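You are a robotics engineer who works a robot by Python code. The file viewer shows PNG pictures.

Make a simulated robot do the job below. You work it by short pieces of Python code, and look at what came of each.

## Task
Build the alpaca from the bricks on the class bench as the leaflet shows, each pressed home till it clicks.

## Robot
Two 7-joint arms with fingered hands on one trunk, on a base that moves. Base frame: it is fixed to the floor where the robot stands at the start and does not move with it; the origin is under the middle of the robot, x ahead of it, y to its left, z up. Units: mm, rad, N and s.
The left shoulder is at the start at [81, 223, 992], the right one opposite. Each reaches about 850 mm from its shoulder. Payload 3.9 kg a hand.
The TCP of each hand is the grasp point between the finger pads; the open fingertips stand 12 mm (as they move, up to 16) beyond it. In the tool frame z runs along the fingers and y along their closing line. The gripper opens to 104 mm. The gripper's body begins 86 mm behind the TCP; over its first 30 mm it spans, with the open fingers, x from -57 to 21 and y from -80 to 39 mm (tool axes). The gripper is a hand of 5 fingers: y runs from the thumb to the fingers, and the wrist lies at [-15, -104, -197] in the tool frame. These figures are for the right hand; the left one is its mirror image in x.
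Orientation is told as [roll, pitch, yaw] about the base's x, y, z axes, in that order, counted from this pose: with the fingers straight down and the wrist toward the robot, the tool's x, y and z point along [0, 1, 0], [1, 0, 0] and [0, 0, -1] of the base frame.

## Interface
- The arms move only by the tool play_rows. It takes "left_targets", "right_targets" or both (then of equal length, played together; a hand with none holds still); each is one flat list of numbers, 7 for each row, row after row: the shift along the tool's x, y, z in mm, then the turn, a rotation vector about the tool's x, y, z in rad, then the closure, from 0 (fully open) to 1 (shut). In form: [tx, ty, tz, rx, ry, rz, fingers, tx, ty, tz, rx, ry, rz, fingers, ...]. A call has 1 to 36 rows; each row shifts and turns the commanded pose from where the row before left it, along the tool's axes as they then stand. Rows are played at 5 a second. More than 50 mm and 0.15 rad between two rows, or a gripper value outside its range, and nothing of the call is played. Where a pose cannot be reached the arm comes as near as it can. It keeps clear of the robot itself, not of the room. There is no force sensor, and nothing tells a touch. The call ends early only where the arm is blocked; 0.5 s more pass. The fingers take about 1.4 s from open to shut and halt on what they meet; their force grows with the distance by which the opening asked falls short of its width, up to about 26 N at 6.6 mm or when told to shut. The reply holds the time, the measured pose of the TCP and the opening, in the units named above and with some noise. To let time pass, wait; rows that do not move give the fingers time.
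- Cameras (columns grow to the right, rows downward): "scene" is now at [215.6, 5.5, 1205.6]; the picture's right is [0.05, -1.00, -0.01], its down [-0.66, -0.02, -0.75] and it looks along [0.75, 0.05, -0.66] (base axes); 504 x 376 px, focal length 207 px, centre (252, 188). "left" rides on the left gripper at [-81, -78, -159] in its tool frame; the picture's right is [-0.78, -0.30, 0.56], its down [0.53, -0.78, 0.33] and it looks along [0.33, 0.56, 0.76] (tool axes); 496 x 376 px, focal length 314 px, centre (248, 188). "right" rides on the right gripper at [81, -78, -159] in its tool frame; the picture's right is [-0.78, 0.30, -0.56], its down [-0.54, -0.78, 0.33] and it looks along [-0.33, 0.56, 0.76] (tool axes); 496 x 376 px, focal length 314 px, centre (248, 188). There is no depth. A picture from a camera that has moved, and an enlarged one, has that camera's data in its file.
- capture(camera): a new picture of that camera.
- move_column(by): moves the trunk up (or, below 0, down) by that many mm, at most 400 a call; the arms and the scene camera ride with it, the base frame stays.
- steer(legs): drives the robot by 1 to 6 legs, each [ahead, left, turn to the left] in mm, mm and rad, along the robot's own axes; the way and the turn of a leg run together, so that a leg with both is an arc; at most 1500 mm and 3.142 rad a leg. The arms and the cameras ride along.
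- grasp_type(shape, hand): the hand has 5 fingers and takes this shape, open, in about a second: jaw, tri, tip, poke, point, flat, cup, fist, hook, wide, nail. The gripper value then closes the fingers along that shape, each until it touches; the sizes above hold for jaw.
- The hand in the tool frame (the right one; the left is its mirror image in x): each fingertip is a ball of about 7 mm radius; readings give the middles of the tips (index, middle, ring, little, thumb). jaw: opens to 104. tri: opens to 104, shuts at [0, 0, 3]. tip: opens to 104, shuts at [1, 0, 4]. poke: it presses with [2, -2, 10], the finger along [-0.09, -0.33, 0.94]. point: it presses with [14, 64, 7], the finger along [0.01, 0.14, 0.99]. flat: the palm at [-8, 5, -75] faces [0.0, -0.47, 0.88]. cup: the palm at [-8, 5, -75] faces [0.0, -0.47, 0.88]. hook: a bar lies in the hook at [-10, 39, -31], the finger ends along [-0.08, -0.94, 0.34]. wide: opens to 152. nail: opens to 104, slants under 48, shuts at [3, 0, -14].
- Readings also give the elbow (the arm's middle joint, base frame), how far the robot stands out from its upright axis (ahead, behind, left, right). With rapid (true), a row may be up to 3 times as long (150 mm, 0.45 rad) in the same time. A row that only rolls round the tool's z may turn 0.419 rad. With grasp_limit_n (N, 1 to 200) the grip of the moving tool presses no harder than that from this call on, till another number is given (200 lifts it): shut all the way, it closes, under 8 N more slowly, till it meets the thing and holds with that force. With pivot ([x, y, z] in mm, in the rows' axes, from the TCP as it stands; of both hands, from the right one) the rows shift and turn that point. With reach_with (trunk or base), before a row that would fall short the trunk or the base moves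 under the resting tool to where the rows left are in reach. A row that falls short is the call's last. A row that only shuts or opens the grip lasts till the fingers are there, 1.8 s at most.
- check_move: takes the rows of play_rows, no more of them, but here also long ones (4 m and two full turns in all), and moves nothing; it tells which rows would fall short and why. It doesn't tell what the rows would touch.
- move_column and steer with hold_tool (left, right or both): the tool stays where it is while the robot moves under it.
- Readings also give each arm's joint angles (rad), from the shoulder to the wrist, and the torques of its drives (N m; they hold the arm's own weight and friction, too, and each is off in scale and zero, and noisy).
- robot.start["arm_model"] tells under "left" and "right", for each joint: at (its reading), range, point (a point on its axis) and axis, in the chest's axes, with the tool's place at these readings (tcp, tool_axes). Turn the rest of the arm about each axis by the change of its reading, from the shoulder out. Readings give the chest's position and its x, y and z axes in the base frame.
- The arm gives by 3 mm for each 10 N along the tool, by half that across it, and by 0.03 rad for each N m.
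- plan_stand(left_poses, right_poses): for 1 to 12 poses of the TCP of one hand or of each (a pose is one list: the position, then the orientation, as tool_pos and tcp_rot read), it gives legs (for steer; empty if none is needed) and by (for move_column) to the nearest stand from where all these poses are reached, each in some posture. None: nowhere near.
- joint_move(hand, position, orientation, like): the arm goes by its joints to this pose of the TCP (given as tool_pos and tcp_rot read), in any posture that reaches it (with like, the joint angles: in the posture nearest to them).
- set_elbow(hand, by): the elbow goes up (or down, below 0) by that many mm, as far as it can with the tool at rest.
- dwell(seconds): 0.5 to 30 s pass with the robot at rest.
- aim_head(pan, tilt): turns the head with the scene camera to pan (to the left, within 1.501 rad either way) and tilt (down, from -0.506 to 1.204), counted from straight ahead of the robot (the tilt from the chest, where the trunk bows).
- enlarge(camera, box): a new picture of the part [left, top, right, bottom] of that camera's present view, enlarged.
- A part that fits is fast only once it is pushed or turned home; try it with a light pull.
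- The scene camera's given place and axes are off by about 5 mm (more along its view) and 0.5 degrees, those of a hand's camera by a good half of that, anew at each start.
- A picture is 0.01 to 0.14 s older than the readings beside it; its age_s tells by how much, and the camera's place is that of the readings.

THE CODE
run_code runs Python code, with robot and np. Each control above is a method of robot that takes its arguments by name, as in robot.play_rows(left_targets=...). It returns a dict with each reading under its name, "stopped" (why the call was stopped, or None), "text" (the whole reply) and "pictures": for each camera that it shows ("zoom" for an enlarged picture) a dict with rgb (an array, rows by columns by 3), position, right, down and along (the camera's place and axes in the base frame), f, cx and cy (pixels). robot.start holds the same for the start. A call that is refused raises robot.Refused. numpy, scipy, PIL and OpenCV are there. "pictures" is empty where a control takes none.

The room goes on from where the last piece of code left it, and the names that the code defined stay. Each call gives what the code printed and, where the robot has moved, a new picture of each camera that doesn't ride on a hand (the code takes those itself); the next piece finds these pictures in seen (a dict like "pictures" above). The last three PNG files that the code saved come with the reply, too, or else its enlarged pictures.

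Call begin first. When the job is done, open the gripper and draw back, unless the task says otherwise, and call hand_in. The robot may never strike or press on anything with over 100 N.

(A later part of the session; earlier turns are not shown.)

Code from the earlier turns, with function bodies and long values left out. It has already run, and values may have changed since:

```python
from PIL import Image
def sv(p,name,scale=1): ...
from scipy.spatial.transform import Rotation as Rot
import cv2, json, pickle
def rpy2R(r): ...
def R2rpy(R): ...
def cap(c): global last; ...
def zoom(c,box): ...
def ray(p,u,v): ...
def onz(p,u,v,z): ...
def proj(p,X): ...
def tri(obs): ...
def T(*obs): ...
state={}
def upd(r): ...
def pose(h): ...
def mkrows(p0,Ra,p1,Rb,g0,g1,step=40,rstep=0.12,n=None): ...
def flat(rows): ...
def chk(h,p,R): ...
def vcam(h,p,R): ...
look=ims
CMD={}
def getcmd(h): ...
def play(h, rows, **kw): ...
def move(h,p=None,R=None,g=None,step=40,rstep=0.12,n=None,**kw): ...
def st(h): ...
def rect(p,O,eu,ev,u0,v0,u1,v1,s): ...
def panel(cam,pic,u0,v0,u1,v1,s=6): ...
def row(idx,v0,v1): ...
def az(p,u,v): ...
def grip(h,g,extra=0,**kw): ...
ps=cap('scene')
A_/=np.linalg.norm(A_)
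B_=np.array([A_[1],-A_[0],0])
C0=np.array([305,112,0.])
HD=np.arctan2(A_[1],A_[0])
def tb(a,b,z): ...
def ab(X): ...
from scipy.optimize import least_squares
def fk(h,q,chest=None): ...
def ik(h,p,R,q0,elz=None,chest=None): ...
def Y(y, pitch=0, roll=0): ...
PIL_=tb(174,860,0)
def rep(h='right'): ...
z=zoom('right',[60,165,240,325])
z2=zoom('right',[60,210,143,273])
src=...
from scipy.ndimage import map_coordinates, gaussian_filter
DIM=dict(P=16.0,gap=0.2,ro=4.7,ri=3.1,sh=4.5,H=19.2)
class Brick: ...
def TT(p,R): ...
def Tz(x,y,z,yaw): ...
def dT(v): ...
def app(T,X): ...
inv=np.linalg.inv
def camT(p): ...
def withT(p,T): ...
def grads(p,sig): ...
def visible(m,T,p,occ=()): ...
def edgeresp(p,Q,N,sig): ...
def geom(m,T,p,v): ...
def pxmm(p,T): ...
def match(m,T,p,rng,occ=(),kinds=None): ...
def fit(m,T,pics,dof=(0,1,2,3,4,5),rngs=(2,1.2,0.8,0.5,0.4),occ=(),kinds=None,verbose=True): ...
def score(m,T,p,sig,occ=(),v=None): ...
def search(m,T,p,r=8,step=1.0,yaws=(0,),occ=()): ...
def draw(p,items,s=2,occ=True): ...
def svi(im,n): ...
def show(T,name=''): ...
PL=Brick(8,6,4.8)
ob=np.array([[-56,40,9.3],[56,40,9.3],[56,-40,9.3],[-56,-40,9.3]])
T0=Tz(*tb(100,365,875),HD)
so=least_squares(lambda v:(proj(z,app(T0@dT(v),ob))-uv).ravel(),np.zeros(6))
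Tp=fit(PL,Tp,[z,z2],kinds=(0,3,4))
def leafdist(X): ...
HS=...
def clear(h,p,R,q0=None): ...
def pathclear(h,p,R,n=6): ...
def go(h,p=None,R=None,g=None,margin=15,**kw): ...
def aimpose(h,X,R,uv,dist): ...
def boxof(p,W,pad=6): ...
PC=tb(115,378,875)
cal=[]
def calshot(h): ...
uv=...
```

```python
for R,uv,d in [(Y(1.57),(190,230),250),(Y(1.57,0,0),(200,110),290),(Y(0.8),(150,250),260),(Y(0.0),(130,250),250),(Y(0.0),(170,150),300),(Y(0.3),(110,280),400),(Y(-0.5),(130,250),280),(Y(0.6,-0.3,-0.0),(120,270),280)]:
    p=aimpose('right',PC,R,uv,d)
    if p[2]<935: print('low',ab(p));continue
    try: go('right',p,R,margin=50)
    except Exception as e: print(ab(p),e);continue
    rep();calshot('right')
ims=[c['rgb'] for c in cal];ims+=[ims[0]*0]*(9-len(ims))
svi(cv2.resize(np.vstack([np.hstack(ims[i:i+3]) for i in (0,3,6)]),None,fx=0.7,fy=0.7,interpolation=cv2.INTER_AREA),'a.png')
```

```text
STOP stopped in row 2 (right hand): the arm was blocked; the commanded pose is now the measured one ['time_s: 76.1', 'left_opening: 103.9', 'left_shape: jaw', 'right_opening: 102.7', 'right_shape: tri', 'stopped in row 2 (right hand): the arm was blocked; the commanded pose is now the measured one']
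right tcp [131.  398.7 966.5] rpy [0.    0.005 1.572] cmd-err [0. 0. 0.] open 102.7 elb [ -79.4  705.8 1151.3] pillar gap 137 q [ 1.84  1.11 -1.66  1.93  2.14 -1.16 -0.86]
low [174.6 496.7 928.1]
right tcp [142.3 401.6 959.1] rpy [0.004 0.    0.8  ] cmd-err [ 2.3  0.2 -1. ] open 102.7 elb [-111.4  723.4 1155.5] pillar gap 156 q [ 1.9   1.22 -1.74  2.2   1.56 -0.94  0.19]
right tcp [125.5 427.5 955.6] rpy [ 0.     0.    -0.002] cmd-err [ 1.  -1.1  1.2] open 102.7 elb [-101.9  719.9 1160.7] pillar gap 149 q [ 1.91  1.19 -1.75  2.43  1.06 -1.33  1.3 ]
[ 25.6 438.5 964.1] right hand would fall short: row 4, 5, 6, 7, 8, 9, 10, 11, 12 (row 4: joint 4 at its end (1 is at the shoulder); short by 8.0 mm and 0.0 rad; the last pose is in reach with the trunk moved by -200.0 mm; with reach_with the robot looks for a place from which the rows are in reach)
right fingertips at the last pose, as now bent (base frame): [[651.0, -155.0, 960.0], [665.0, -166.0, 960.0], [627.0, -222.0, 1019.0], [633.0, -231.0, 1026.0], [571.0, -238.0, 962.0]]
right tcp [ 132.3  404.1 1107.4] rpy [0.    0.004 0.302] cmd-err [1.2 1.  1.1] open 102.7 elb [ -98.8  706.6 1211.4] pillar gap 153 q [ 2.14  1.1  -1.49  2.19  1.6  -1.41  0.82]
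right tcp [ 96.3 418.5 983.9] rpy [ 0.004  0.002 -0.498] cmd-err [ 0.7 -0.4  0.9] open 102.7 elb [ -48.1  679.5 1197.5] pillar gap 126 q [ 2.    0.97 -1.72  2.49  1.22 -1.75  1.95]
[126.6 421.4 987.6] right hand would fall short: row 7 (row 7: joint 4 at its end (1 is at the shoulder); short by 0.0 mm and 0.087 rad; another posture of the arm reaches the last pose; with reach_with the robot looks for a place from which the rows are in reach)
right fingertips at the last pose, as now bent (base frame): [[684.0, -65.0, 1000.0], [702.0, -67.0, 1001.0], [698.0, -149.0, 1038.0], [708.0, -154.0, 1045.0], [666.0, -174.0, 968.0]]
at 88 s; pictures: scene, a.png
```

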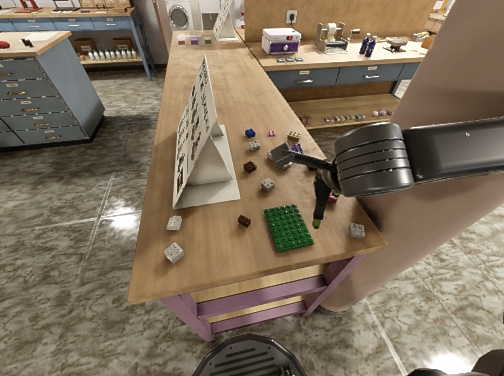

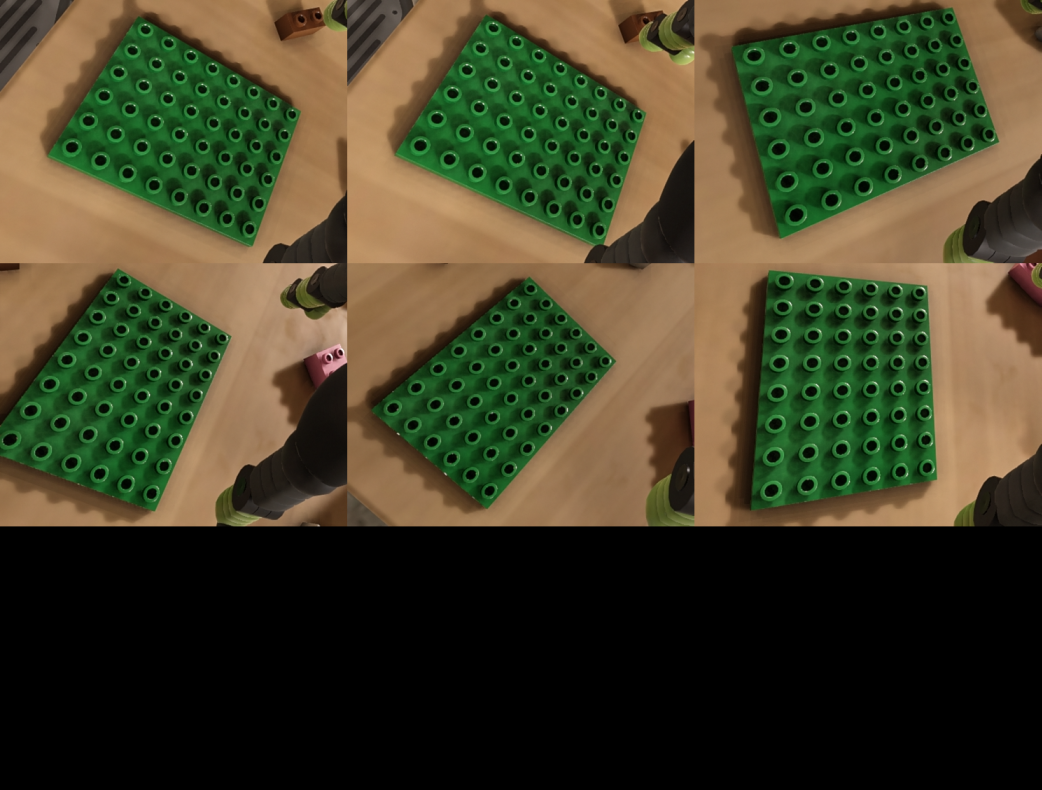

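```python
go('right',tb(131,399,1000),Y(1.2),step=25,rstep=0.1);rep()
upd(robot.aim_head(pan=-0.8,tilt=0.5));p1=cap('scene');sv(p1,'a.png',2)
upd(robot.aim_head(pan=-0.8,tilt=1.0));p2=cap('scene');sv(p2,'b.png',2)
print(ab(p1['position']),ab(p2['position']),state['right_joint torques'],state['chest position'])
upd(robot.aim_head(pan=-0.3,tilt=0.8));
```

```text
right tcp [ 130.5  399.6 1001.1] rpy [ 0.006 -0.002  1.2  ] cmd-err [ 0.  -0.8  1.1] open 102.7 elb [-101.6  718.2 1165.7] pillar gap 150 q [ 1.86  1.18 -1.62  2.06  1.95 -1.06 -0.39]
[-172.2  266.  1368.8] [-190.6  249.6 1327.6] [7.31, -1.75, 8.22, -1.35, 0.18, 0.92, -0.01] [230.9, -216.4, 1138.3]
at 96 s; pictures: scene, a.png, b.png
```

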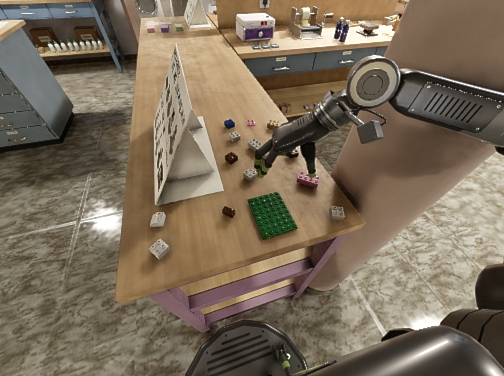

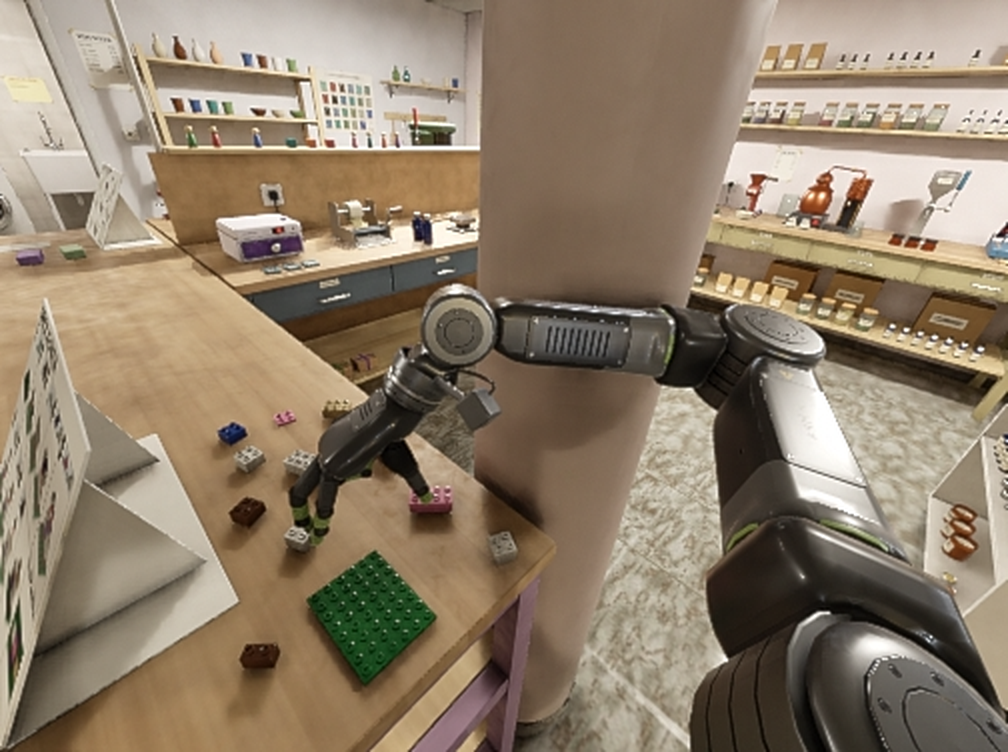

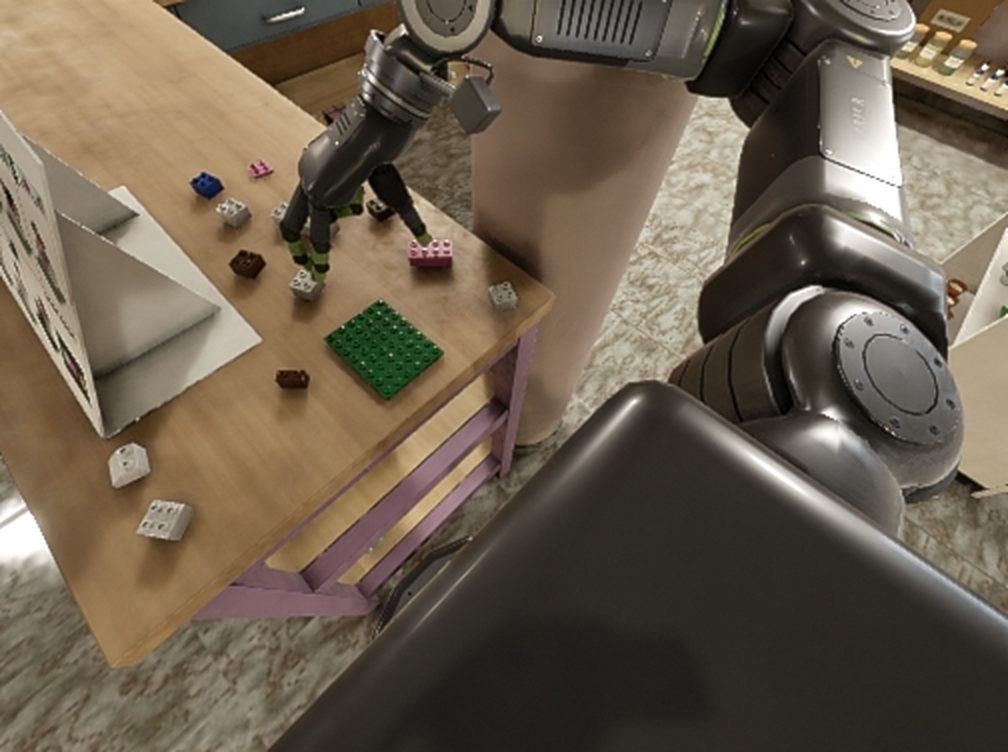

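```python
p0=robot.start['pictures']['scene']
L=[(az(p0,326,137),1),(az(p0,356,0),1),(az(p0,360,245),-1),(az(p0,440,100),-1),(az(p0,498,0),-1),(az(look[2],122,100),1),(az(look[2],110,5),1),(az(look[2],218,20),-1),(az(look[2],212,230),-1),
(az(p1,241,20),1),(az(p1,238,230),1),(az(p1,386,5),-1),(az(p1,325,205),-1),(az(p1,290,335),-1),(az(p2,236,80),1),(az(p2,346,50),-1),(az(p2,285,200),-1),(az(ps,352,203),1),(az(ps,415,50),1)]
def f(x): return [ (np.array([np.sin(a),-np.cos(a)])@(x[:2]-o))*s-x[2] for (o,a),s in L]
so=least_squares(f,[1005,-416,160],loss='soft_l1',f_scale=5);print(so.x,ab([*so.x[:2],0]),np.round(so.fun))
print('foot',ab(onz(p1,265,362,0)),ab(onz(p2,268,223,0)),ab(onz(p0,332,276,0)))
```

```text
[ 914.18843441 -367.95150864  143.34996184] [138.  763.2   0. ] [ -4.   4.   3.  -5.  -2.  30.  -3.  -7.   4.   0.  -3.   2.  -3.   9.
  -0.  -3.   2. -24.  23.]
foot [ 43.  696.2   0. ] [ 19.8 728.3   0. ] [ 30.8 740.6   0. ]
at 96 s; pictures: none, as the robot has not moved
```

```python
PIL_=np.array([914.2,-368,0]);PR=146
def clear(h,p,R,q0=None,elz=None,chest=None):
    S=HS.copy()
    if h=='left': S[:,0]*=-1
    X=p+S[:,:3]@R.T;r=S[:,3]
    q,e,pts=ik(h,p,R,np.array(state[h+'_joint angles']) if q0 is None else q0,elz,chest)
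    t=np.linspace(0,1,9)[:,None];X=np.vstack([X,pts[3]+(pts[5]-pts[3])*t,pts[1]+(pts[3]-pts[1])*t]);r=np.r_[r,[50]*9,[62]*9]
    return (leafdist(X)-r).min(),(np.linalg.norm((X-PIL_)[:,:2],axis=1)-PR-r).min(),e,q
def rep(h='right'):
    p,R=pose(h); e=np.array(state[h+'_elbow']);c=getcmd(h);cl=clear(h,p,R)
    print(h,'tcp',ab(p),'rpy',np.round(R2rpy(R)-[0,0,HD],3),'err',np.round([(p-c[0])@A_,(p-c[0])@B_,(p-c[0])[2]],1),'open',state[h+'_opening'],'elb',np.round(ab(e)),'gap leaf/pillar',round(cl[0]),round(cl[1]),'q',np.round(state[h+'_joint angles'],2))
np.set_printoptions(suppress=True,linewidth=200)
rep()
Ts=[]
for c in cal:
    T=search(PL,Tp,c,r=7,step=1.0,yaws=(-0.01,0,0.01));T=fit(PL,T,[c],kinds=(0,3,4));show(T);Ts.append(T)
    print(np.round((inv(c['tcp'])@camT(c))[:3,3],2))
```

```text
right tcp [ 130.5  399.7 1001.1] rpy [ 0.006 -0.002  1.198] err [-0.5  0.7  1.1] open 102.7 elb [-103.  716. 1167.] gap leaf/pillar 106 8 q [ 1.86  1.18 -1.62  2.06  1.95 -1.06 -0.38]
fit n 2065 / 2068 med err mm 0.195
 abz [115.8 377.9 863. ] roll,pitch [-0.003  0.011] yaw 0.024
[  81.95  -78.61 -158.31]
fit n 2059 / 2068 med err mm 0.181
 abz [115.3 378.1 862.8] roll,pitch [-0.002  0.01 ] yaw 0.023
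[  81.31  -79.85 -158.7 ]
fit n 2060 / 2068 med err mm 0.184
 abz [115.3 373.3 863.2] roll,pitch [0.005 0.011] yaw 0.024
[  81.76  -77.15 -160.25]
fit n 2030 / 2043 med err mm 0.215
 abz [115.4 371.6 864.6] roll,pitch [0.011 0.011] yaw 0.023
[  80.28  -78.55 -160.74]
fit n 2065 / 2068 med err mm 0.227
 abz [112.2 372.5 863.6] roll,pitch [0.009 0.02 ] yaw 0.022
[  81.36  -79.1  -158.52]
fit n 1578 / 2068 med err mm 0.196
 abz [118.4 384.5 863.5] roll,pitch [0.003 0.007] yaw 0.021
[  81.34  -78.74 -159.68]
at 96 s; pictures: none, as the robot has not moved
```

```python
Ts[5]=fit(PL,search(PL,Ts[3],cal[5],r=4,step=0.7,yaws=(-0.01,0,0.01)),[cal[5]],kinds=(0,3,4));show(Ts[5])
def deform(m,d):
    # d: dro,dri,dsh,dgap,dh
    P=m.pts.copy();S=np.array(m.studs)
    for k,dd in((3,d[0]),(4,d[1])):
        i=m.kind==k;c=S[np.argmin(((P[i,None,:2]-S)**2).sum(2),1)];v=P[i,:2]-c;P[i,:2]+=dd*v/np.linalg.norm(v,axis=1)[:,None];P[i,2]+=d[2]
    i=m.kind<3;P[i,0]*=(m.a-d[3]/2)/m.a;P[i,1]*=(m.b-d[3]/2)/m.b;P[i,2]-=d[4]*(1-P[i,2]/m.h)
    return P
def fitdims(m,Ts,pics,rng):
    M=[match(m,T,p,rng) for T,p in zip(Ts,pics)];sc=[pxmm(p,T) for T,p in zip(Ts,pics)]
    def f(x):
        P=deform(m,x[:5])
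        return np.concatenate([((proj(p,app(T@dT(x[5+6*k:11+6*k]),P[i]))-q)*n).sum(1)*w/s for k,(p,T,(i,q,n,w),s) in enumerate(zip(pics,Ts,M,sc))])
    so=least_squares(f,np.zeros(5+6*len(pics)),loss='cauchy',f_scale=0.12)
    print('dro,dri,dsh,dgap,dh',np.round(so.x[:5],2),np.median(np.abs(so.fun)))
    return so.x[:5],[T@dT(so.x[5+6*k:11+6*k]) for k,T in enumerate(Ts)]
for it in range(4):
    d,Ts=fitdims(PL,Ts,cal,0.7)
    DIM['ro']+=d[0];DIM['ri']+=d[1];DIM['sh']+=d[2];DIM['gap']+=d[3];PL.h+=d[4];PL.build();Ts=[T@Tz(0,0,-d[4],0) for T in Ts]
    print(DIM,PL.h)
for T in Ts: show(T)
svi(draw(cal[3],[(PL,Ts[3])]),'a.png')
```

```text
fit n 2059 / 2068 med err mm 0.184
 abz [118.  368.3 863.8] roll,pitch [0.016 0.006] yaw 0.022
dro,dri,dsh,dgap,dh [-0.03 -0.32  0.5   0.14 -0.75] 0.09879354381810246
{'P': 16.0, 'gap': np.float64(0.3415413286561406), 'ro': np.float64(4.667685036914285), 'ri': np.float64(2.7788206642618376), 'sh': np.float64(5.000565972487472), 'H': 19.2} 4.051724236574575
dro,dri,dsh,dgap,dh [ 0.   -0.    0.04 -0.02 -0.1 ] 0.10217553250478735
{'P': 16.0, 'gap': np.float64(0.3213849274691495), 'ro': np.float64(4.667773423705084), 'ri': np.float64(2.777180039869239), 'sh': np.float64(5.0450897927158795), 'H': 19.2} 3.954632480354865
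dro,dri,dsh,dgap,dh [ 0.   -0.    0.02 -0.02 -0.09] 0.10210928519837659
{'P': 16.0, 'gap': np.float64(0.3036978873625624), 'ro': np.float64(4.6679605811694165), 'ri': np.float64(2.776967014625915), 'sh': np.float64(5.066347194099495), 'H': 19.2} 3.8630874124192514
dro,dri,dsh,dgap,dh [ 0.   -0.    0.01 -0.01 -0.04] 0.10296726631163106
{'P': 16.0, 'gap': np.float64(0.29430686323640165), 'ro': np.float64(4.667964852296979), 'ri': np.float64(2.7768719762180702), 'sh': np.float64(5.078259313983287), 'H': 19.2} 3.8276801519122787
 abz [115.8 378.  863.5] roll,pitch [-0.004  0.006] yaw 0.023
 abz [115.4 378.1 863.3] roll,pitch [-0.003  0.004] yaw 0.023
 abz [115.4 373.4 863.5] roll,pitch [0.002 0.004] yaw 0.022
 abz [115.4 371.6 865.2] roll,pitch [0.01  0.005] yaw 0.023
 abz [112.4 372.5 863.7] roll,pitch [0.008 0.01 ] yaw 0.022
 abz [118.  368.3 864.5] roll,pitch [0.01  0.003] yaw 0.022
at 96 s; pictures: a.png
```

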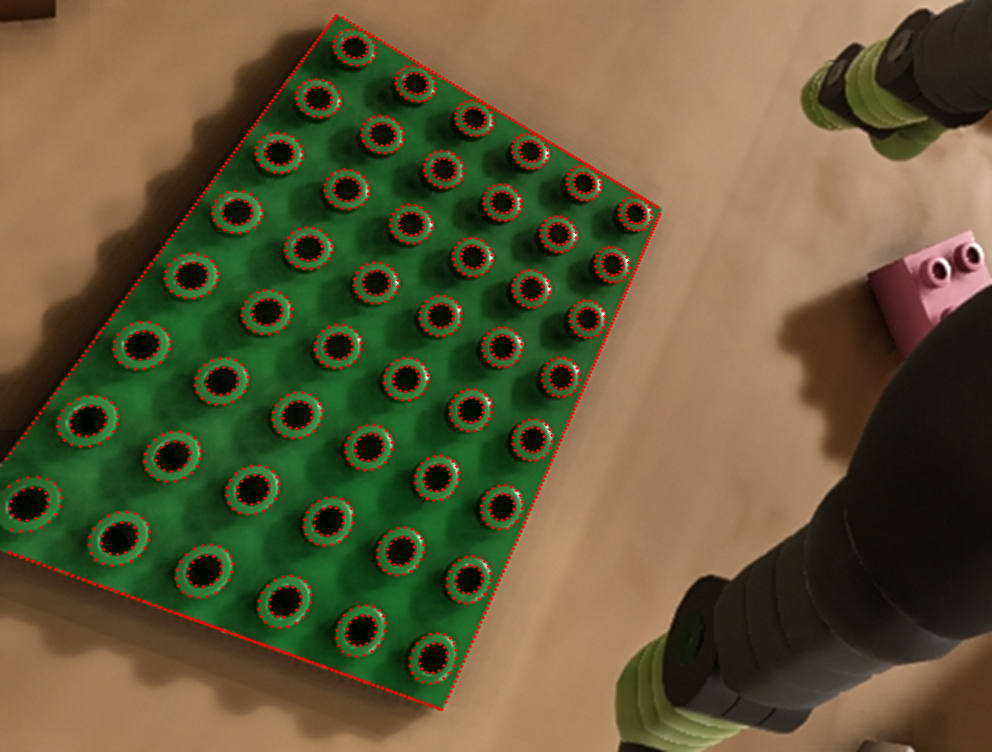

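```python
_vis=visible
def visible(m,T,p,occ=()):
    v=_vis(m,T,p,occ);C=app(inv(T),np.array(p['position']));D=C-m.pts;D/=np.linalg.norm(D,axis=1)[:,None]
    out=np.stack([m.tg[:,1],-m.tg[:,0]],1)
    return v&~((m.kind==4)&((out*D[:,:2]).sum(1)<0.0))
DIM.update(ri=3.0,sh=4.6);PL.h=4.4;PL.build()
for it in range(4):
    d,Ts=fitdims(PL,Ts,cal,0.6)
    DIM['ro']+=d[0];DIM['ri']+=d[1];DIM['sh']+=d[2];DIM['gap']+=d[3];PL.h+=d[4];PL.build();Ts=[T@Tz(0,0,-d[4],0) for T in Ts]
print(DIM,PL.h)
def handeye(cs,Ts,scale=False,Tfix=None):
    rel=[inv(camT(c))@T for c,T in zip(cs,Ts)]
    def f(x):
        P=Tz(*x[:4]) if Tfix is None else Tfix;E=dT(x[4:10]);o=[]
        for c,r in zip(cs,rel):
            r=r.copy();r[:3,3]*=1+x[10]/100*scale
            D=inv(P)@camT(c)@E@r;o+=[*(D[:3,3]/0.5),*(Rot.from_matrix(D[:3,:3]).as_rotvec()/0.002)]
        return np.r_[o,x[4:7]/3,x[7:10]/0.5,x[10]*0.01]
    so=least_squares(f,np.r_[Ts[0][:3,3],HD,np.zeros(7)]);print(np.round(so.x,3));print(np.round(so.fun[:6*len(cs)].reshape(-1,6)*[.5,.5,.5,2,2,2],1))
    return Tz(*so.x[:4]),dT(so.x[4:10])
handeye(cal,Ts,True)
Tp,Er=handeye(cal,Ts);show(Tp)
```

```text
dro,dri,dsh,dgap,dh [ 0.   -0.22  0.3   0.09 -0.07] 0.10594961038604558
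dro,dri,dsh,dgap,dh [-0.   -0.    0.03 -0.02 -0.1 ] 0.10906941067058362
dro,dri,dsh,dgap,dh [-0.   -0.    0.01 -0.01 -0.05] 0.10940126357179573
dro,dri,dsh,dgap,dh [-0.   -0.    0.01 -0.01 -0.03] 0.10955689682871211
{'P': 16.0, 'gap': np.float64(0.346333047816952), 'ro': np.float64(4.66881625300378), 'ri': np.float64(2.783440285683883), 'sh': np.float64(4.954605647502196), 'H': 19.2} 4.1494593326487985
[642.235 -89.13  865.652   0.747   1.851  -1.589   1.569   0.102   0.964  -0.228  -0.239]
[[ 0.2  0.1 -0.1  1.3 -1.9  0.5]
 [-0.6 -0.3 -0.4  2.4 -3.4 -0.2]
 [ 1.1  1.2 -0.6  2.8 -5.4  0. ]
 [-0.  -0.7  0.9  3.4  0.7  0.7]
 [-1.2 -1.2  0.   6.5  4.1  0.1]
 [ 0.6  0.9  0.2  0.4  3.6 -1. ]]
[642.204 -89.075 864.95    0.747   1.69   -1.536   1.435   0.102   0.964  -0.228   0.   ]
[[ 0.2  0.1 -0.1  1.3 -1.9  0.5]
 [-0.6 -0.3 -0.4  2.4 -3.4 -0.2]
 [ 1.1  1.2 -0.5  2.8 -5.4  0. ]
 [-0.  -0.7  1.   3.4  0.7  0.7]
 [-1.3 -1.2 -0.2  6.5  4.1  0.1]
 [ 0.6  0.9  0.3  0.4  3.6 -1. ]]
 abz [119.2 374.1 865. ] roll,pitch [0. 0.] yaw 0.022
at 96 s; pictures: none, as the robot has not moved
```

```python
DIM.update(ro=4.68,ri=2.8,sh=4.8,gap=0.3);PL.h=4.4;PL.build()
ZT=864.9
move('right',tb(100,370,1030),Y(0.8),step=20,rstep=0.1);rep()
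r=upd(robot.steer(legs=[[0,100,0]]));CMD.clear();print(r['stopped'],ab([*state['robot x, y, heading'][:2],0]),state['robot x, y, heading'][2]-HD);rep();rep('left')
upd(robot.aim_head(pan=-0.45,tilt=0.75));
```

```text
right tcp [ 100.3  371.2 1031.8] rpy [ 0.004 -0.002  0.801] err [0.3 1.2 1.8] open 102.7 elb [-108.  719. 1176.] gap leaf/pillar 103 41 q [ 2.02  1.18 -1.58  2.3   1.68 -1.11  0.36]
None [-263.7   95.8    0. ] -0.016566793641388577
right tcp [ 101.9  270.2 1031.4] rpy [ 0.004 -0.002  0.803] err [0. 0. 0.] open 102.7 elb [-106.  616. 1178.] gap leaf/pillar 48 76 q [ 2.01  1.18 -1.58  2.3   1.68 -1.1   0.36]
left tcp [ 172.  -155.1 1271.6] rpy [-0.002 -0.003 -0.016] err [0. 0. 0.] open 103.9 elb [ -22. -354. 1245.] gap leaf/pillar 394 653 q [ 2.13  0.83 -1.02  1.67  1.49 -2.    0.79]
at 101 s; pictures: scene
```

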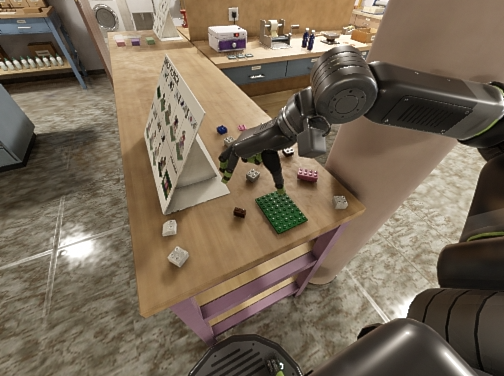

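```python
E_={'right':Er,'left':np.eye(4),'scene':np.eye(4)}
def corr(p,c): return withT(p,camT(p)@E_[c])
def C(c): return corr(cap(c),c)
def Z(c,box): return corr(zoom(c,box),c)
go('right',tb(130,390,1100),Y(0.2),step=25,rstep=0.1,margin=30);rep()
print(pathclear('right',tb(300,470,1100),Y(-0.2)))
go('right',tb(300,470,1100),Y(-0.2),step=25,rstep=0.1,margin=30);rep()
pr=C('right');sv(pr,'a.png',2)
```

```text
right tcp [ 127.7  389.8 1100.9] rpy [0.006 0.003 0.201] err [-2.3 -0.2  0.9] open 102.7 elb [-152.  632. 1176.] gap leaf/pillar 133 108 q [ 2.15  1.33 -1.49  2.17  1.61 -1.45  0.66]
[142.  48.  -0.]
right tcp [ 299.7  468.6 1099. ] rpy [ 0.002  0.001 -0.197] err [-0.3 -1.4 -1. ] open 102.7 elb [ -64.  591. 1204.] gap leaf/pillar 154 49 q [ 2.08  1.02 -1.64  1.53  1.37 -1.38  0.7 ]
at 105 s; pictures: scene, a.png
```

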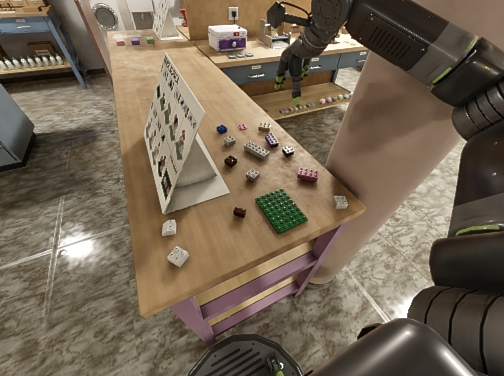

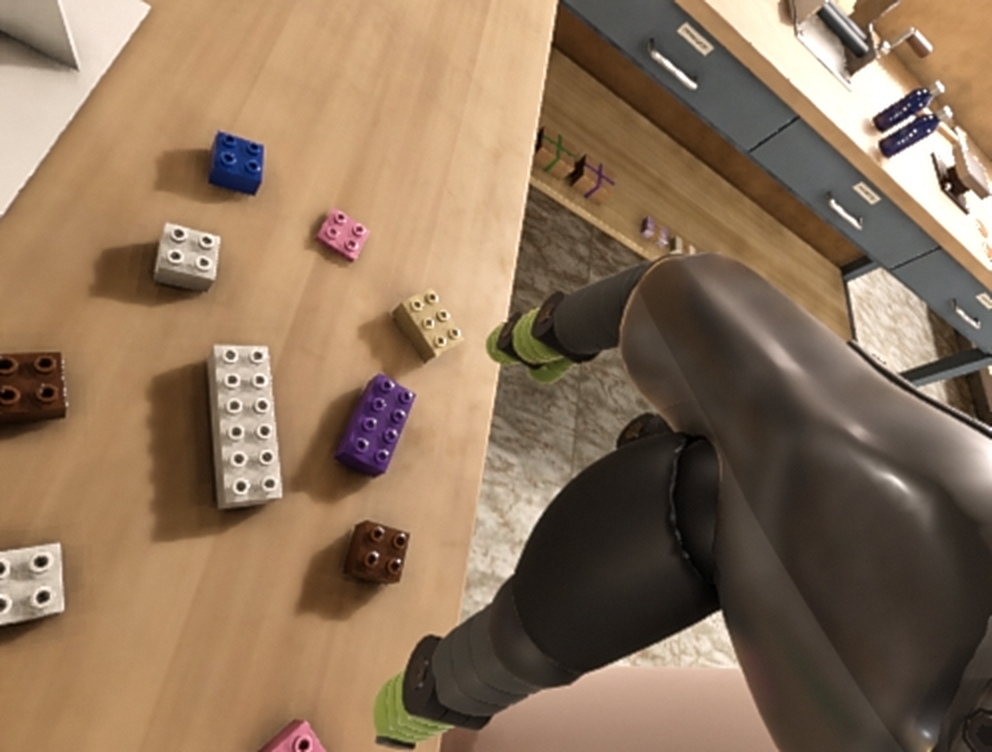

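```python
M={'br1':Brick(2,2),'br2':Brick(2,2),'w1':Brick(2,2),'w2':Brick(2,2),'w3':Brick(2,2),'w4':Brick(2,2),'blue':Brick(2,2),'pinkp':Brick(2,2,9.6),'tan':Brick(3,2),'pur':Brick(4,2),'w6':Brick(6,2),'pk4':Brick(4,2),'ear':Brick(2,1),'slope':Brick(2,2,slope=True),'plate':PL}
W={'plate':Tp}
def tile(ims,n=4,w=372,h=282):
    ims=[cv2.resize(i,(w,h),interpolation=cv2.INTER_AREA) for i in ims];ims+=[ims[0]*0]*((-len(ims))%n)
    return np.vstack([np.hstack(ims[i:i+n]) for i in range(0,len(ims),n)])
def shot(c,p,items,pad=8):
    return Z(c,boxof(p,np.vstack([app(T,m.pts) for m,T in items]),pad))
def find(name,c,p,uv):
    m=M[name];X=onz(p,uv[0],uv[1],ZT+m.h+4);T=Tz(X[0],X[1],ZT,HD)
    q=proj(p,X);rad=(max(m.a,m.b)*1.3+12)*p['f']/((X-p['position'])@p['along'])
    z=Z(c,[max(0,q[0]-rad),max(0,q[1]-rad),min(p['rgb'].shape[1],q[0]+rad),min(376,q[1]+rad)])
    per=2*np.pi if m.slope else(np.pi/2 if m.nx==m.ny else np.pi)
    T=search(m,T,z,r=5,step=1.25,yaws=np.arange(-per/2,per/2,0.06));T=fit(m,T,[z],dof=(0,1,5),verbose=False);T=fit(m,T,[z],dof=(0,1,5))
    W[name]=T;show(T,name);return draw(z,[(m,T)])
ims=[find(n,'right',pr,(u/2,v/2)) for n,u,v in[('blue',241,150),('w3',191,249),('pinkp',346,231),('tan',437,319),('pur',386,418),('w6',248,419),('br2',387,550),('br1',26,379),('w2',21,584)]]
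ps=cap('scene');zs=zoom('scene',boxof(ps,app(Tp,PL.pts),5))
T=fit(PL,search(PL,Tp,zs,r=12,step=1.5,yaws=(-.02,0,.02)),[zs],dof=(0,1,5));T=fit(PL,T,[zs]);show(T,'scene plate')
svi(tile(ims+[draw(zs,[(PL,T)])]),'a.png')
```

```text
fit n 311 / 320 med err mm 0.162
blue abz [554.2 366.8 864.9] roll,pitch [0. 0.] yaw 0.266
fit n 323 / 332 med err mm 0.163
w3 abz [468.1 364.7 864.9] roll,pitch [0. 0.] yaw 0.226
fit n 270 / 291 med err mm 0.133
pinkp abz [543.5 451.1 864.9] roll,pitch [0. 0.] yaw -0.126
fit n 398 / 417 med err mm 0.196
tan abz [501.  533.2 864.9] roll,pitch [0. 0.] yaw 0.88
fit n 525 / 537 med err mm 0.176
pur abz [407.5 512.5 864.9] roll,pitch [0. 0.] yaw -0.145
fit n 709 / 740 med err mm 0.134
w6 abz [377.2 430.9 864.9] roll,pitch [0. 0.] yaw 0.399
fit n 324 / 332 med err mm 0.122
br2 abz [325.3 534.  864.9] roll,pitch [0. 0.] yaw -0.005
fit n 201 / 213 med err mm 0.109
br1 abz [358.  323.9 864.9] roll,pitch [0. 0.] yaw 0.466
fit n 189 / 190 med err mm 0.069
w2 abz [266.5 361.1 864.9] roll,pitch [0. 0.] yaw 0.443
fit n 1865 / 1933 med err mm 0.258
fit n 1876 / 1936 med err mm 0.116
scene plate abz [115.  377.8 868. ] roll,pitch [-0.001 -0.005] yaw 0.021
at 105 s; pictures: a.png
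```

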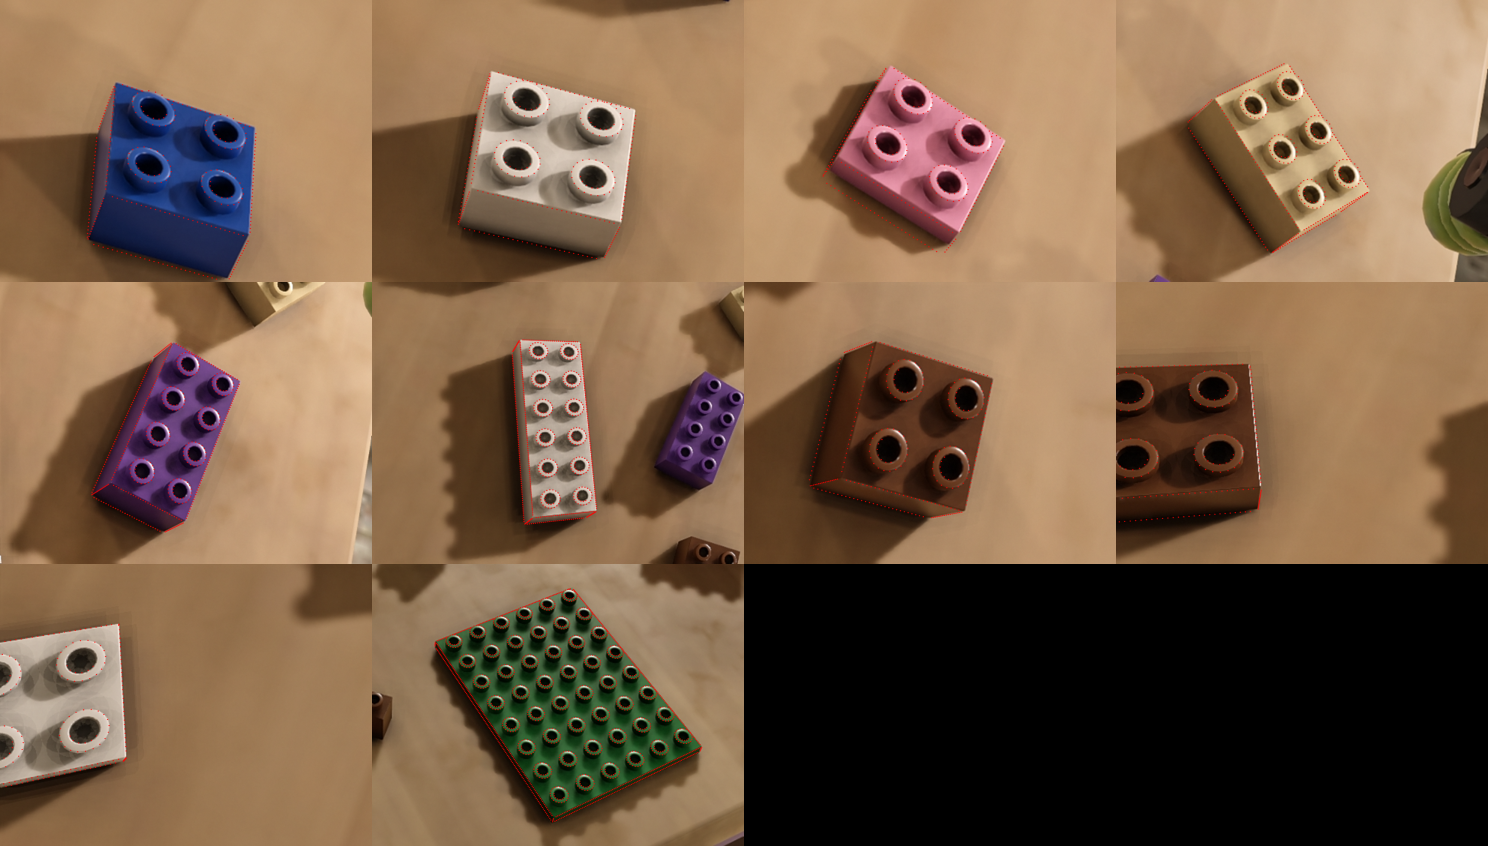

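```python
M['pinkp']=Brick(2,2,6.4)
ims=[find('pinkp','right',pr,(173,115.5))]
Tc=camT(zs);Tsh=TT(Tp[:3,3]-T[:3,3],np.eye(3));E_['scene']=inv(Tc)@Tsh@Tc
ps=C('scene')
ims+=[find(n,'scene',ps,(u,v)) for n,u,v in[('w1',177.5,253),('slope',169,226),('ear',239.5,210),('pk4',308,172.5),('w4',341,199.5),('w2',253,173),('br1',230,159)]]
svi(tile(ims),'a.png')
```

```text
fit n 280 / 282 med err mm 0.115
pinkp abz [545.9 451.7 864.9] roll,pitch [0. 0.] yaw -0.128
fit n 317 / 333 med err mm 0.181
w1 abz [ 99.7  86.7 864.9] roll,pitch [0. 0.] yaw 0.618
fit n 232 / 298 med err mm 0.123
slope abz [186.   82.5 864.9] roll,pitch [0. 0.] yaw -1.823
fit n 203 / 224 med err mm 0.143
ear abz [152.5 263.6 864.9] roll,pitch [0. 0.] yaw 0.794
fit n 485 / 504 med err mm 0.314
pk4 abz [196.1 524.9 864.9] roll,pitch [0. 0.] yaw 0.849
fit n 296 / 318 med err mm 0.166
w4 abz [ 63.3 539.8 864.9] roll,pitch [0. 0.] yaw -0.445
fit n 297 / 316 med err mm 0.198
w2 abz [267.5 361.  864.9] roll,pitch [0. 0.] yaw 0.442
fit n 256 / 309 med err mm 0.174
br1 abz [359.5 324.2 864.9] roll,pitch [0. 0.] yaw 0.461
at 105 s; pictures: a.png
```

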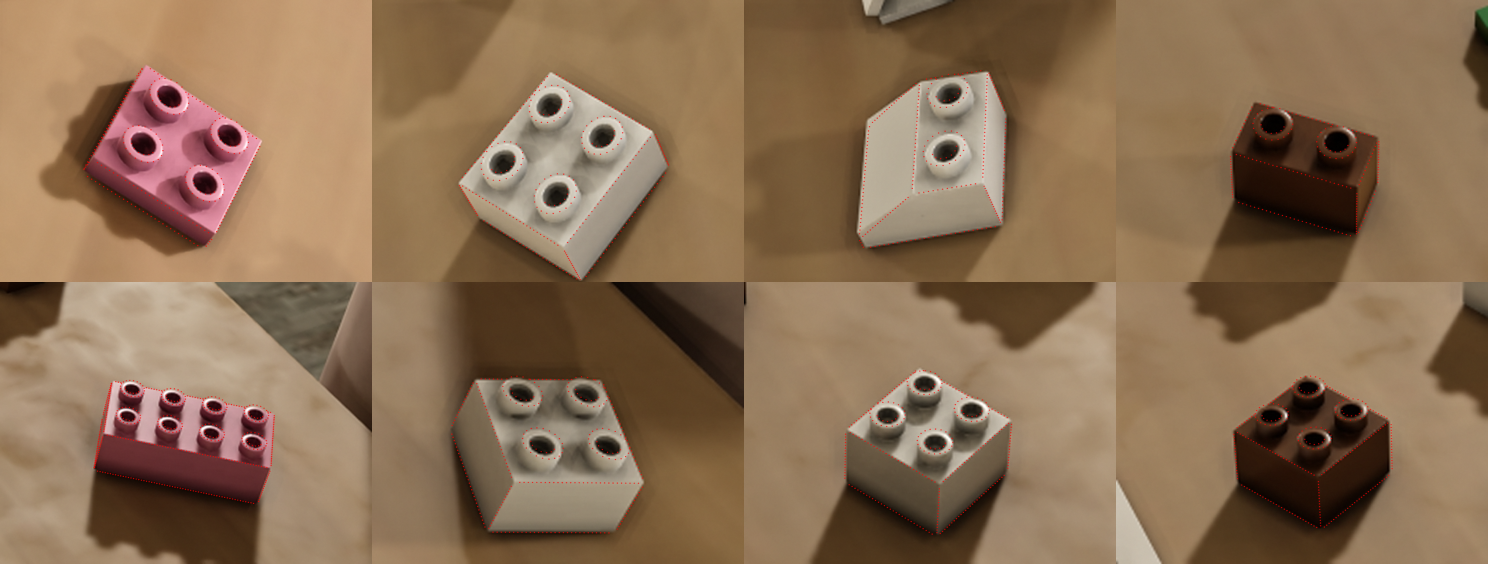

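```python
W0={k:v.copy() for k,v in W.items()}
def chestat(a,b,lev,hd=-0.016):
    off=np.interp(lev,[-125,0,120],[85,41.6,-7]);pit=np.interp(lev,[-125,0,120],[0.42,0.2536,0.083])
    Rz=Rot.from_euler('z',HD+hd).as_matrix()
    return tb(a,b,1002+lev*1.04)+Rz@[off,0,0],Rz@Rot.from_euler('y',pit).as_matrix()
def yawof(T): return (np.arctan2(T[1,0],T[0,0])-HD+np.pi)%(2*np.pi)-np.pi
def qguess(y): return np.array([2.0,0.8,-1.6,1.5,1.4,-1.4,np.clip(0.8-y*1.1,-2.8,2.8)])
opts={'br1':[0.466,2.04],'br2':[0,-1.57],'w6':[1.97,-1.17],'pur':[1.426,-1.716,-0.145],'tan':[-0.69],'pinkp':[-0.128,-1.7],'w3':[0.226,-1.345,1.8],'w2':[0.443,2.01],'w4':[-0.445,-2.0],'ear':[0.794,-0.777],'w1':[0.618,-0.95],'slope':[-0.25,1.32]}
for n,ys in opts.items():
    for y in ys:
        s=''
        for b0,lev in((96,120),(96,0),(170,0),(170,-60)):
            l,pi,e,q=clear('right',W[n][:3,3]+[0,0,9],Y(y),qguess(y),1150+lev*0.5,chestat(-264,b0,lev))
            s+=f' | leaf {l:4.0f} pil {pi:4.0f} err {e:3.0f} q4 {q[3]:.1f} q7 {q[6]:4.1f}'
        print(f'{n:6}{y:6.2f}',s)
```

```text
br1     0.47  | leaf    6 pil   82 err   0 q4 1.4 q7  0.0 | leaf    6 pil   61 err   0 q4 1.6 q7  0.1 | leaf    6 pil   12 err   0 q4 1.6 q7  0.4 | leaf    6 pil   15 err   0 q4 1.6 q7  0.3
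br1     2.04  | leaf   -7 pil  189 err  23 q4 0.1 q7 -2.1 | leaf   -7 pil  144 err   1 q4 0.5 q7 -1.9 | leaf   -7 pil   95 err   0 q4 0.6 q7 -1.8 | leaf   -7 pil   82 err   0 q4 0.7 q7 -1.7
br2     0.00  | leaf  167 pil    9 err   0 q4 1.4 q7  0.3 | leaf  167 pil   -0 err   0 q4 1.6 q7  0.3 | leaf  167 pil  -27 err   0 q4 1.7 q7  0.6 | leaf  167 pil  -26 err   0 q4 1.7 q7  0.6
br2    -1.57  | leaf  130 pil   74 err   0 q4 1.1 q7  2.0 | leaf  130 pil   69 err   0 q4 1.3 q7  2.0 | leaf  130 pil   16 err   0 q4 1.4 q7  2.2 | leaf  130 pil   19 err   0 q4 1.4 q7  2.1
w6      1.97  | leaf   99 pil  110 err  46 q4 0.1 q7 -2.2 | leaf   99 pil  110 err  18 q4 0.1 q7 -2.1 | leaf   99 pil  101 err   5 q4 0.1 q7 -2.0 | leaf   99 pil   75 err   1 q4 0.3 q7 -1.9
w6     -1.17  | leaf   39 pil  145 err   0 q4 1.1 q7  1.9 | leaf   39 pil   99 err   0 q4 1.3 q7  1.8 | leaf   39 pil   60 err   0 q4 1.3 q7  1.9 | leaf   39 pil   58 err   0 q4 1.4 q7  1.9
pur     1.43  | leaf  178 pil   49 err  54 q4 0.1 q7 -1.8 | leaf  178 pil   53 err  27 q4 0.1 q7 -1.7 | leaf  178 pil   34 err   7 q4 0.1 q7 -1.6 | leaf  178 pil   37 err   3 q4 0.0 q7 -1.6
pur    -1.72  | leaf   95 pil  146 err  14 q4 0.1 q7  1.7 | leaf  107 pil  141 err   0 q4 0.7 q7  1.8 | leaf  107 pil  101 err   0 q4 0.7 q7  2.0 | leaf  107 pil   95 err   0 q4 0.8 q7  1.9
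pur    -0.14  | leaf  135 pil   59 err   0 q4 1.0 q7  0.3 | leaf  135 pil   37 err   0 q4 1.3 q7  0.5 | leaf  135 pil   -0 err   0 q4 1.4 q7  0.7 | leaf  135 pil    3 err   0 q4 1.4 q7  0.6
tan    -0.69  | leaf  132 pil  144 err  28 q4 0.1 q7  0.7 | leaf  132 pil  127 err   1 q4 0.4 q7  0.7 | leaf  132 pil   72 err   0 q4 0.6 q7  0.9 | leaf  132 pil   64 err   0 q4 0.7 q7  0.9
pinkp  -0.13  | leaf   76 pil  168 err  46 q4 0.1 q7  0.0 | leaf   76 pil  168 err  12 q4 0.1 q7 -0.1 | leaf   76 pil  124 err   4 q4 0.2 q7  0.1 | leaf   76 pil  111 err   1 q4 0.3 q7  0.2
pinkp  -1.70  | leaf   47 pil  222 err 104 q4 0.1 q7  1.8 | leaf   42 pil  222 err  72 q4 0.1 q7  1.7 | leaf   47 pil  181 err  72 q4 0.1 q7  1.8 | leaf   47 pil  181 err  66 q4 0.1 q7  1.7
w3      0.23  | leaf   20 pil  155 err   0 q4 0.6 q7 -0.3 | leaf   20 pil  113 err   0 q4 1.0 q7 -0.0 | leaf   20 pil   77 err   0 q4 1.1 q7  0.1 | leaf   20 pil   74 err   0 q4 1.1 q7  0.1
w3     -1.34  | leaf  -33 pil  262 err  27 q4 0.1 q7  1.6 | leaf  -33 pil  240 err   1 q4 0.4 q7  1.6 | leaf  -33 pil  215 err   4 q4 0.2 q7  1.6 | leaf  -33 pil  205 err   1 q4 0.3 q7  1.6
w3      1.80  | leaf   32 pil  168 err  85 q4 0.1 q7 -1.9 | leaf   32 pil  168 err  57 q4 0.1 q7 -1.8 | leaf   32 pil  127 err  49 q4 0.1 q7 -1.7 | leaf   32 pil  126 err  43 q4 0.1 q7 -1.7
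w2      0.44  | leaf   61 pil   57 err   0 q4 1.8 q7  0.5 | leaf   61 pil   64 err   0 q4 1.9 q7  0.3 | leaf   61 pil    1 err   0 q4 2.0 q7  0.6 | leaf   61 pil   15 err   0 q4 2.0 q7  0.5
w2      2.01  | leaf   30 pil   93 err   0 q4 0.9 q7 -2.0 | leaf   30 pil   65 err   0 q4 1.2 q7 -1.9 | leaf   30 pil   13 err   0 q4 1.3 q7 -1.7 | leaf   30 pil    6 err   0 q4 1.3 q7 -1.6
w4     -0.45  | leaf  232 pil   16 err   0 q4 2.4 q7  1.4 | leaf  232 pil   16 err   0 q4 2.4 q7  1.0 | leaf  232 pil   16 err  19 q4 2.5 q7  1.2 | leaf  232 pil   16 err   6 q4 2.5 q7  1.1
w4     -2.00  | leaf  177 pil   33 err   0 q4 2.1 q7  2.8 | leaf  164 pil   33 err  27 q4 2.2 q7  2.7 | leaf  177 pil   33 err   0 q4 2.3 q7  2.9 | leaf  149 pil   20 err  40 q4 2.3 q7  3.0
ear     0.79  | leaf   -5 pil   58 err   0 q4 2.2 q7  0.6 | leaf   -5 pil   72 err   0 q4 2.3 q7  0.3 | leaf   -5 pil   -1 err   0 q4 2.3 q7  0.7 | leaf   -5 pil   13 err   0 q4 2.3 q7  0.6
ear    -0.78  | leaf   28 pil  101 err   0 q4 2.2 q7  2.4 | leaf   28 pil   79 err   0 q4 2.3 q7  2.4 | leaf   28 pil   68 err   0 q4 2.2 q7  2.5 | leaf   28 pil   62 err   0 q4 2.1 q7  2.4
w1      0.62  | leaf   54 pil  138 err   0 q4 2.2 q7  1.6 | leaf   54 pil  114 err   0 q4 2.4 q7  1.4 | leaf   54 pil  115 err   0 q4 2.2 q7  1.5 | leaf   54 pil  108 err   0 q4 2.1 q7  1.4
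w1     -0.95  | leaf   70 pil  284 err   0 q4 1.9 q7  2.8 | leaf   70 pil  262 err   0 q4 2.0 q7  2.8 | leaf   70 pil  249 err   0 q4 1.7 q7  2.8 | leaf   70 pil  243 err   0 q4 1.7 q7  2.7
slope  -0.25  | leaf  -24 pil  219 err   0 q4 1.9 q7  2.1 | leaf  -24 pil  194 err   0 q4 2.0 q7  2.0 | leaf  -24 pil  194 err   0 q4 1.8 q7  2.0 | leaf  -24 pil  187 err   0 q4 1.8 q7  2.0
slope   1.32  | leaf  -12 pil  133 err   0 q4 1.7 q7 -0.2 | leaf  -12 pil  106 err   0 q4 1.9 q7 -0.1 | leaf  -12 pil   92 err   0 q4 1.8 q7  0.0 | leaf  -12 pil   87 err   0 q4 1.8 q7  0.0
at 105 s; pictures: none, as the robot has not moved
```

```python
zl=Z('scene',[130,45,250,225]);sv(zl,'a.png',2)
q1=corr(p1,'scene');q2=corr(p2,'scene');q0=corr(p0,'scene')
for n,uv in dict(bot=(107,437),foot=(261,341),farfoot=(124,186),rib1=(220,307),rib2=(138,213)).items(): print(n,ab(onz(q2,uv[0]/2,uv[1]/2,867)))
X,e=tri([(ps,203,108),(q0,215,64)]);print('topnear',ab(X),e)
X,e=tri([(ps,165,54),(q0,143.5,43.5),(q1,22.5,149)]);print('topfar',ab(X),e)
```

```text
bot [238.5  81.8 867. ]
foot [236.7 268.9 867. ]
farfoot [656.5 276.1 867. ]
rib1 [323.8 260.  867. ]
rib2 [578.8 264.1 867. ]
topnear [ 248.4  230.5 1129. ] [array([1.3, 1.1]), array([-1.5, -1.3])]
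topfar [ 665.4  231.6 1125.9] [array([-0. , -0.6]), array([-0.2, -0. ]), array([0.4, 0.7])]
at 105 s; pictures: a.png
```

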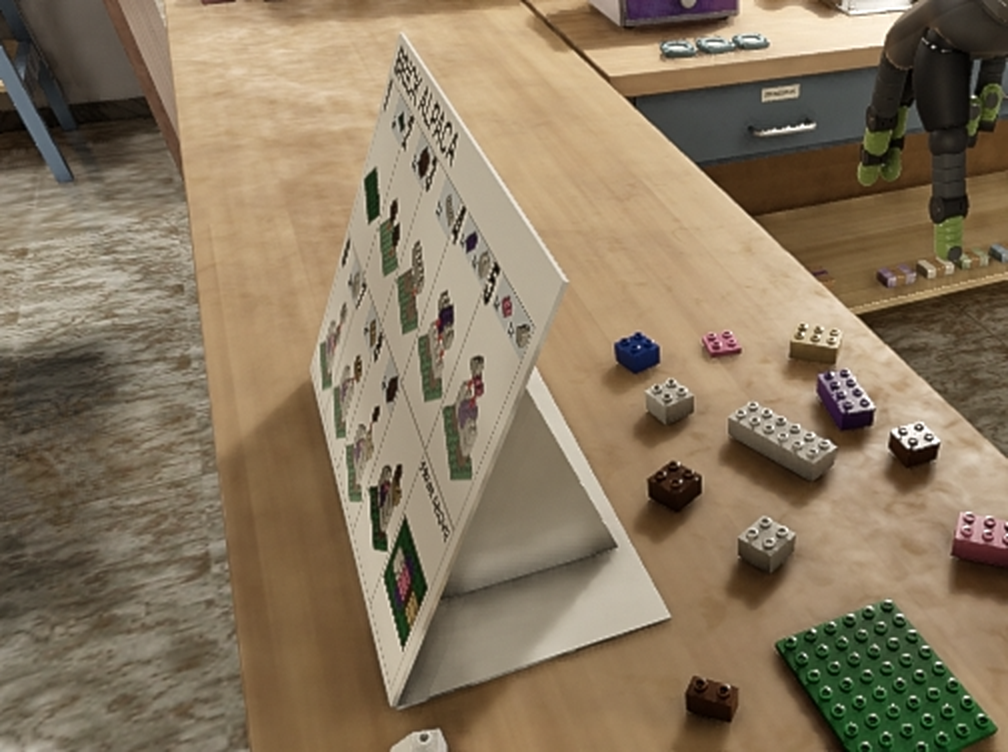

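```python
from scipy.spatial import cKDTree
LP=[tb(a,80+152*t,865+263*t) for a in np.arange(238,668,6) for t in np.linspace(0,1,52)]
for a in(324,579):
    for s in np.linspace(0,1,35):
        for t in np.linspace(0,1,35): 
            b1=82+(262-82)*t;LP.append(tb(a,b1+(195-b1)*s,867+(1062-867)*s))
LT=cKDTree(np.array(LP))
def leafdist(X): return LT.query(np.atleast_2d(X))[0]-2
HS[0]=[0,35,0,14];HS[1]=[0,-35,0,10];HS[2]=[0,48,-30,20];HS[3]=[0,-45,-35,18];HS[12,3]=34
def meas(h,n=4):
    P=[];Rs=[]
    for i in range(n):
        upd(robot.dwell(seconds=0.5));p,R=pose(h);P.append(p);Rs.append(R)
    return np.mean(P,0),Rot.from_matrix(np.array(Rs)).mean().as_matrix()
def settle(h,p,R,it=2,tol=0.4,n=3):
    for i in range(it+1):
        pm,Rm=meas(h,n);e=p-pm;er=Rot.from_matrix(R@Rm.T).as_rotvec()
        if (np.linalg.norm(e)<tol and np.linalg.norm(er)<0.004) or i==it: break
        pc,Rc=getcmd(h);move(h,pc+e,Rot.from_rotvec(er).as_matrix()@Rc,n=2)
    print('settled err',np.round([e@A_,e@B_,e[2]],2),np.round(er,4));return pm,Rm
def refit(name,c='right',r=3):
    m=M[name];p=C(c);z=shot(c,p,[(m,W[name])],pad=10);z['mask']=fmask(z)
    T=search(m,W[name],z,r=r,step=0.6,yaws=(-0.04,-0.02,0,0.02,0.04));T=fit(m,T,[z],dof=(0,1,5),rngs=(1,0.6,0.4,0.4));W[name]=T;show(T,name);return z
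def fmask(p):
    im=cv2.GaussianBlur(p['rgb'],(5,5),0);h=cv2.cvtColor(im,cv2.COLOR_RGB2HSV).astype(int)
    lime=(h[...,0]>=27)&(h[...,0]<=50)&(h[...,1]>70)&(h[...,2]>35)
    lime=cv2.morphologyEx(lime.astype(np.uint8),cv2.MORPH_OPEN,np.ones((7,7)))
    return cv2.dilate(lime,np.ones((11,11)))>0
y=yawof(W['br1']);X=W['br1'][:3,3]
print(clear('right',X+[0,0,18],Y(y))[:3],clear('right',X+[0,0,80],Y(y))[:3])
go('right',X+[0,0,110]+B_*40,Y(y),g=0.5,step=25,rstep=0.1,margin=20);rep()
z=refit('br1');svi(draw(z,[(M['br1'],W['br1'])],1),'a.png')
```

```text
(np.float64(48.265717305620555), np.float64(51.84684933916651), np.float64(2.1585691503698223e-05)) (np.float64(19.461296121704777), np.float64(51.241425780373504), np.float64(1.992746696493976e-05))
right tcp [358.1 364.  975.6] rpy [-0.003  0.001  0.457] err [-1.4 -0.2  0.7] open 51.4 elb [  -5.  552. 1154.] gap leaf/pillar 58 47 q [ 1.74  0.83 -1.58  1.35  1.58 -1.    0.06]
fit n 325 / 333 med err mm 0.143
br1 abz [358.8 323.6 864.9] roll,pitch [0. 0.] yaw 0.468
at 107 s; pictures: scene, a.png
```

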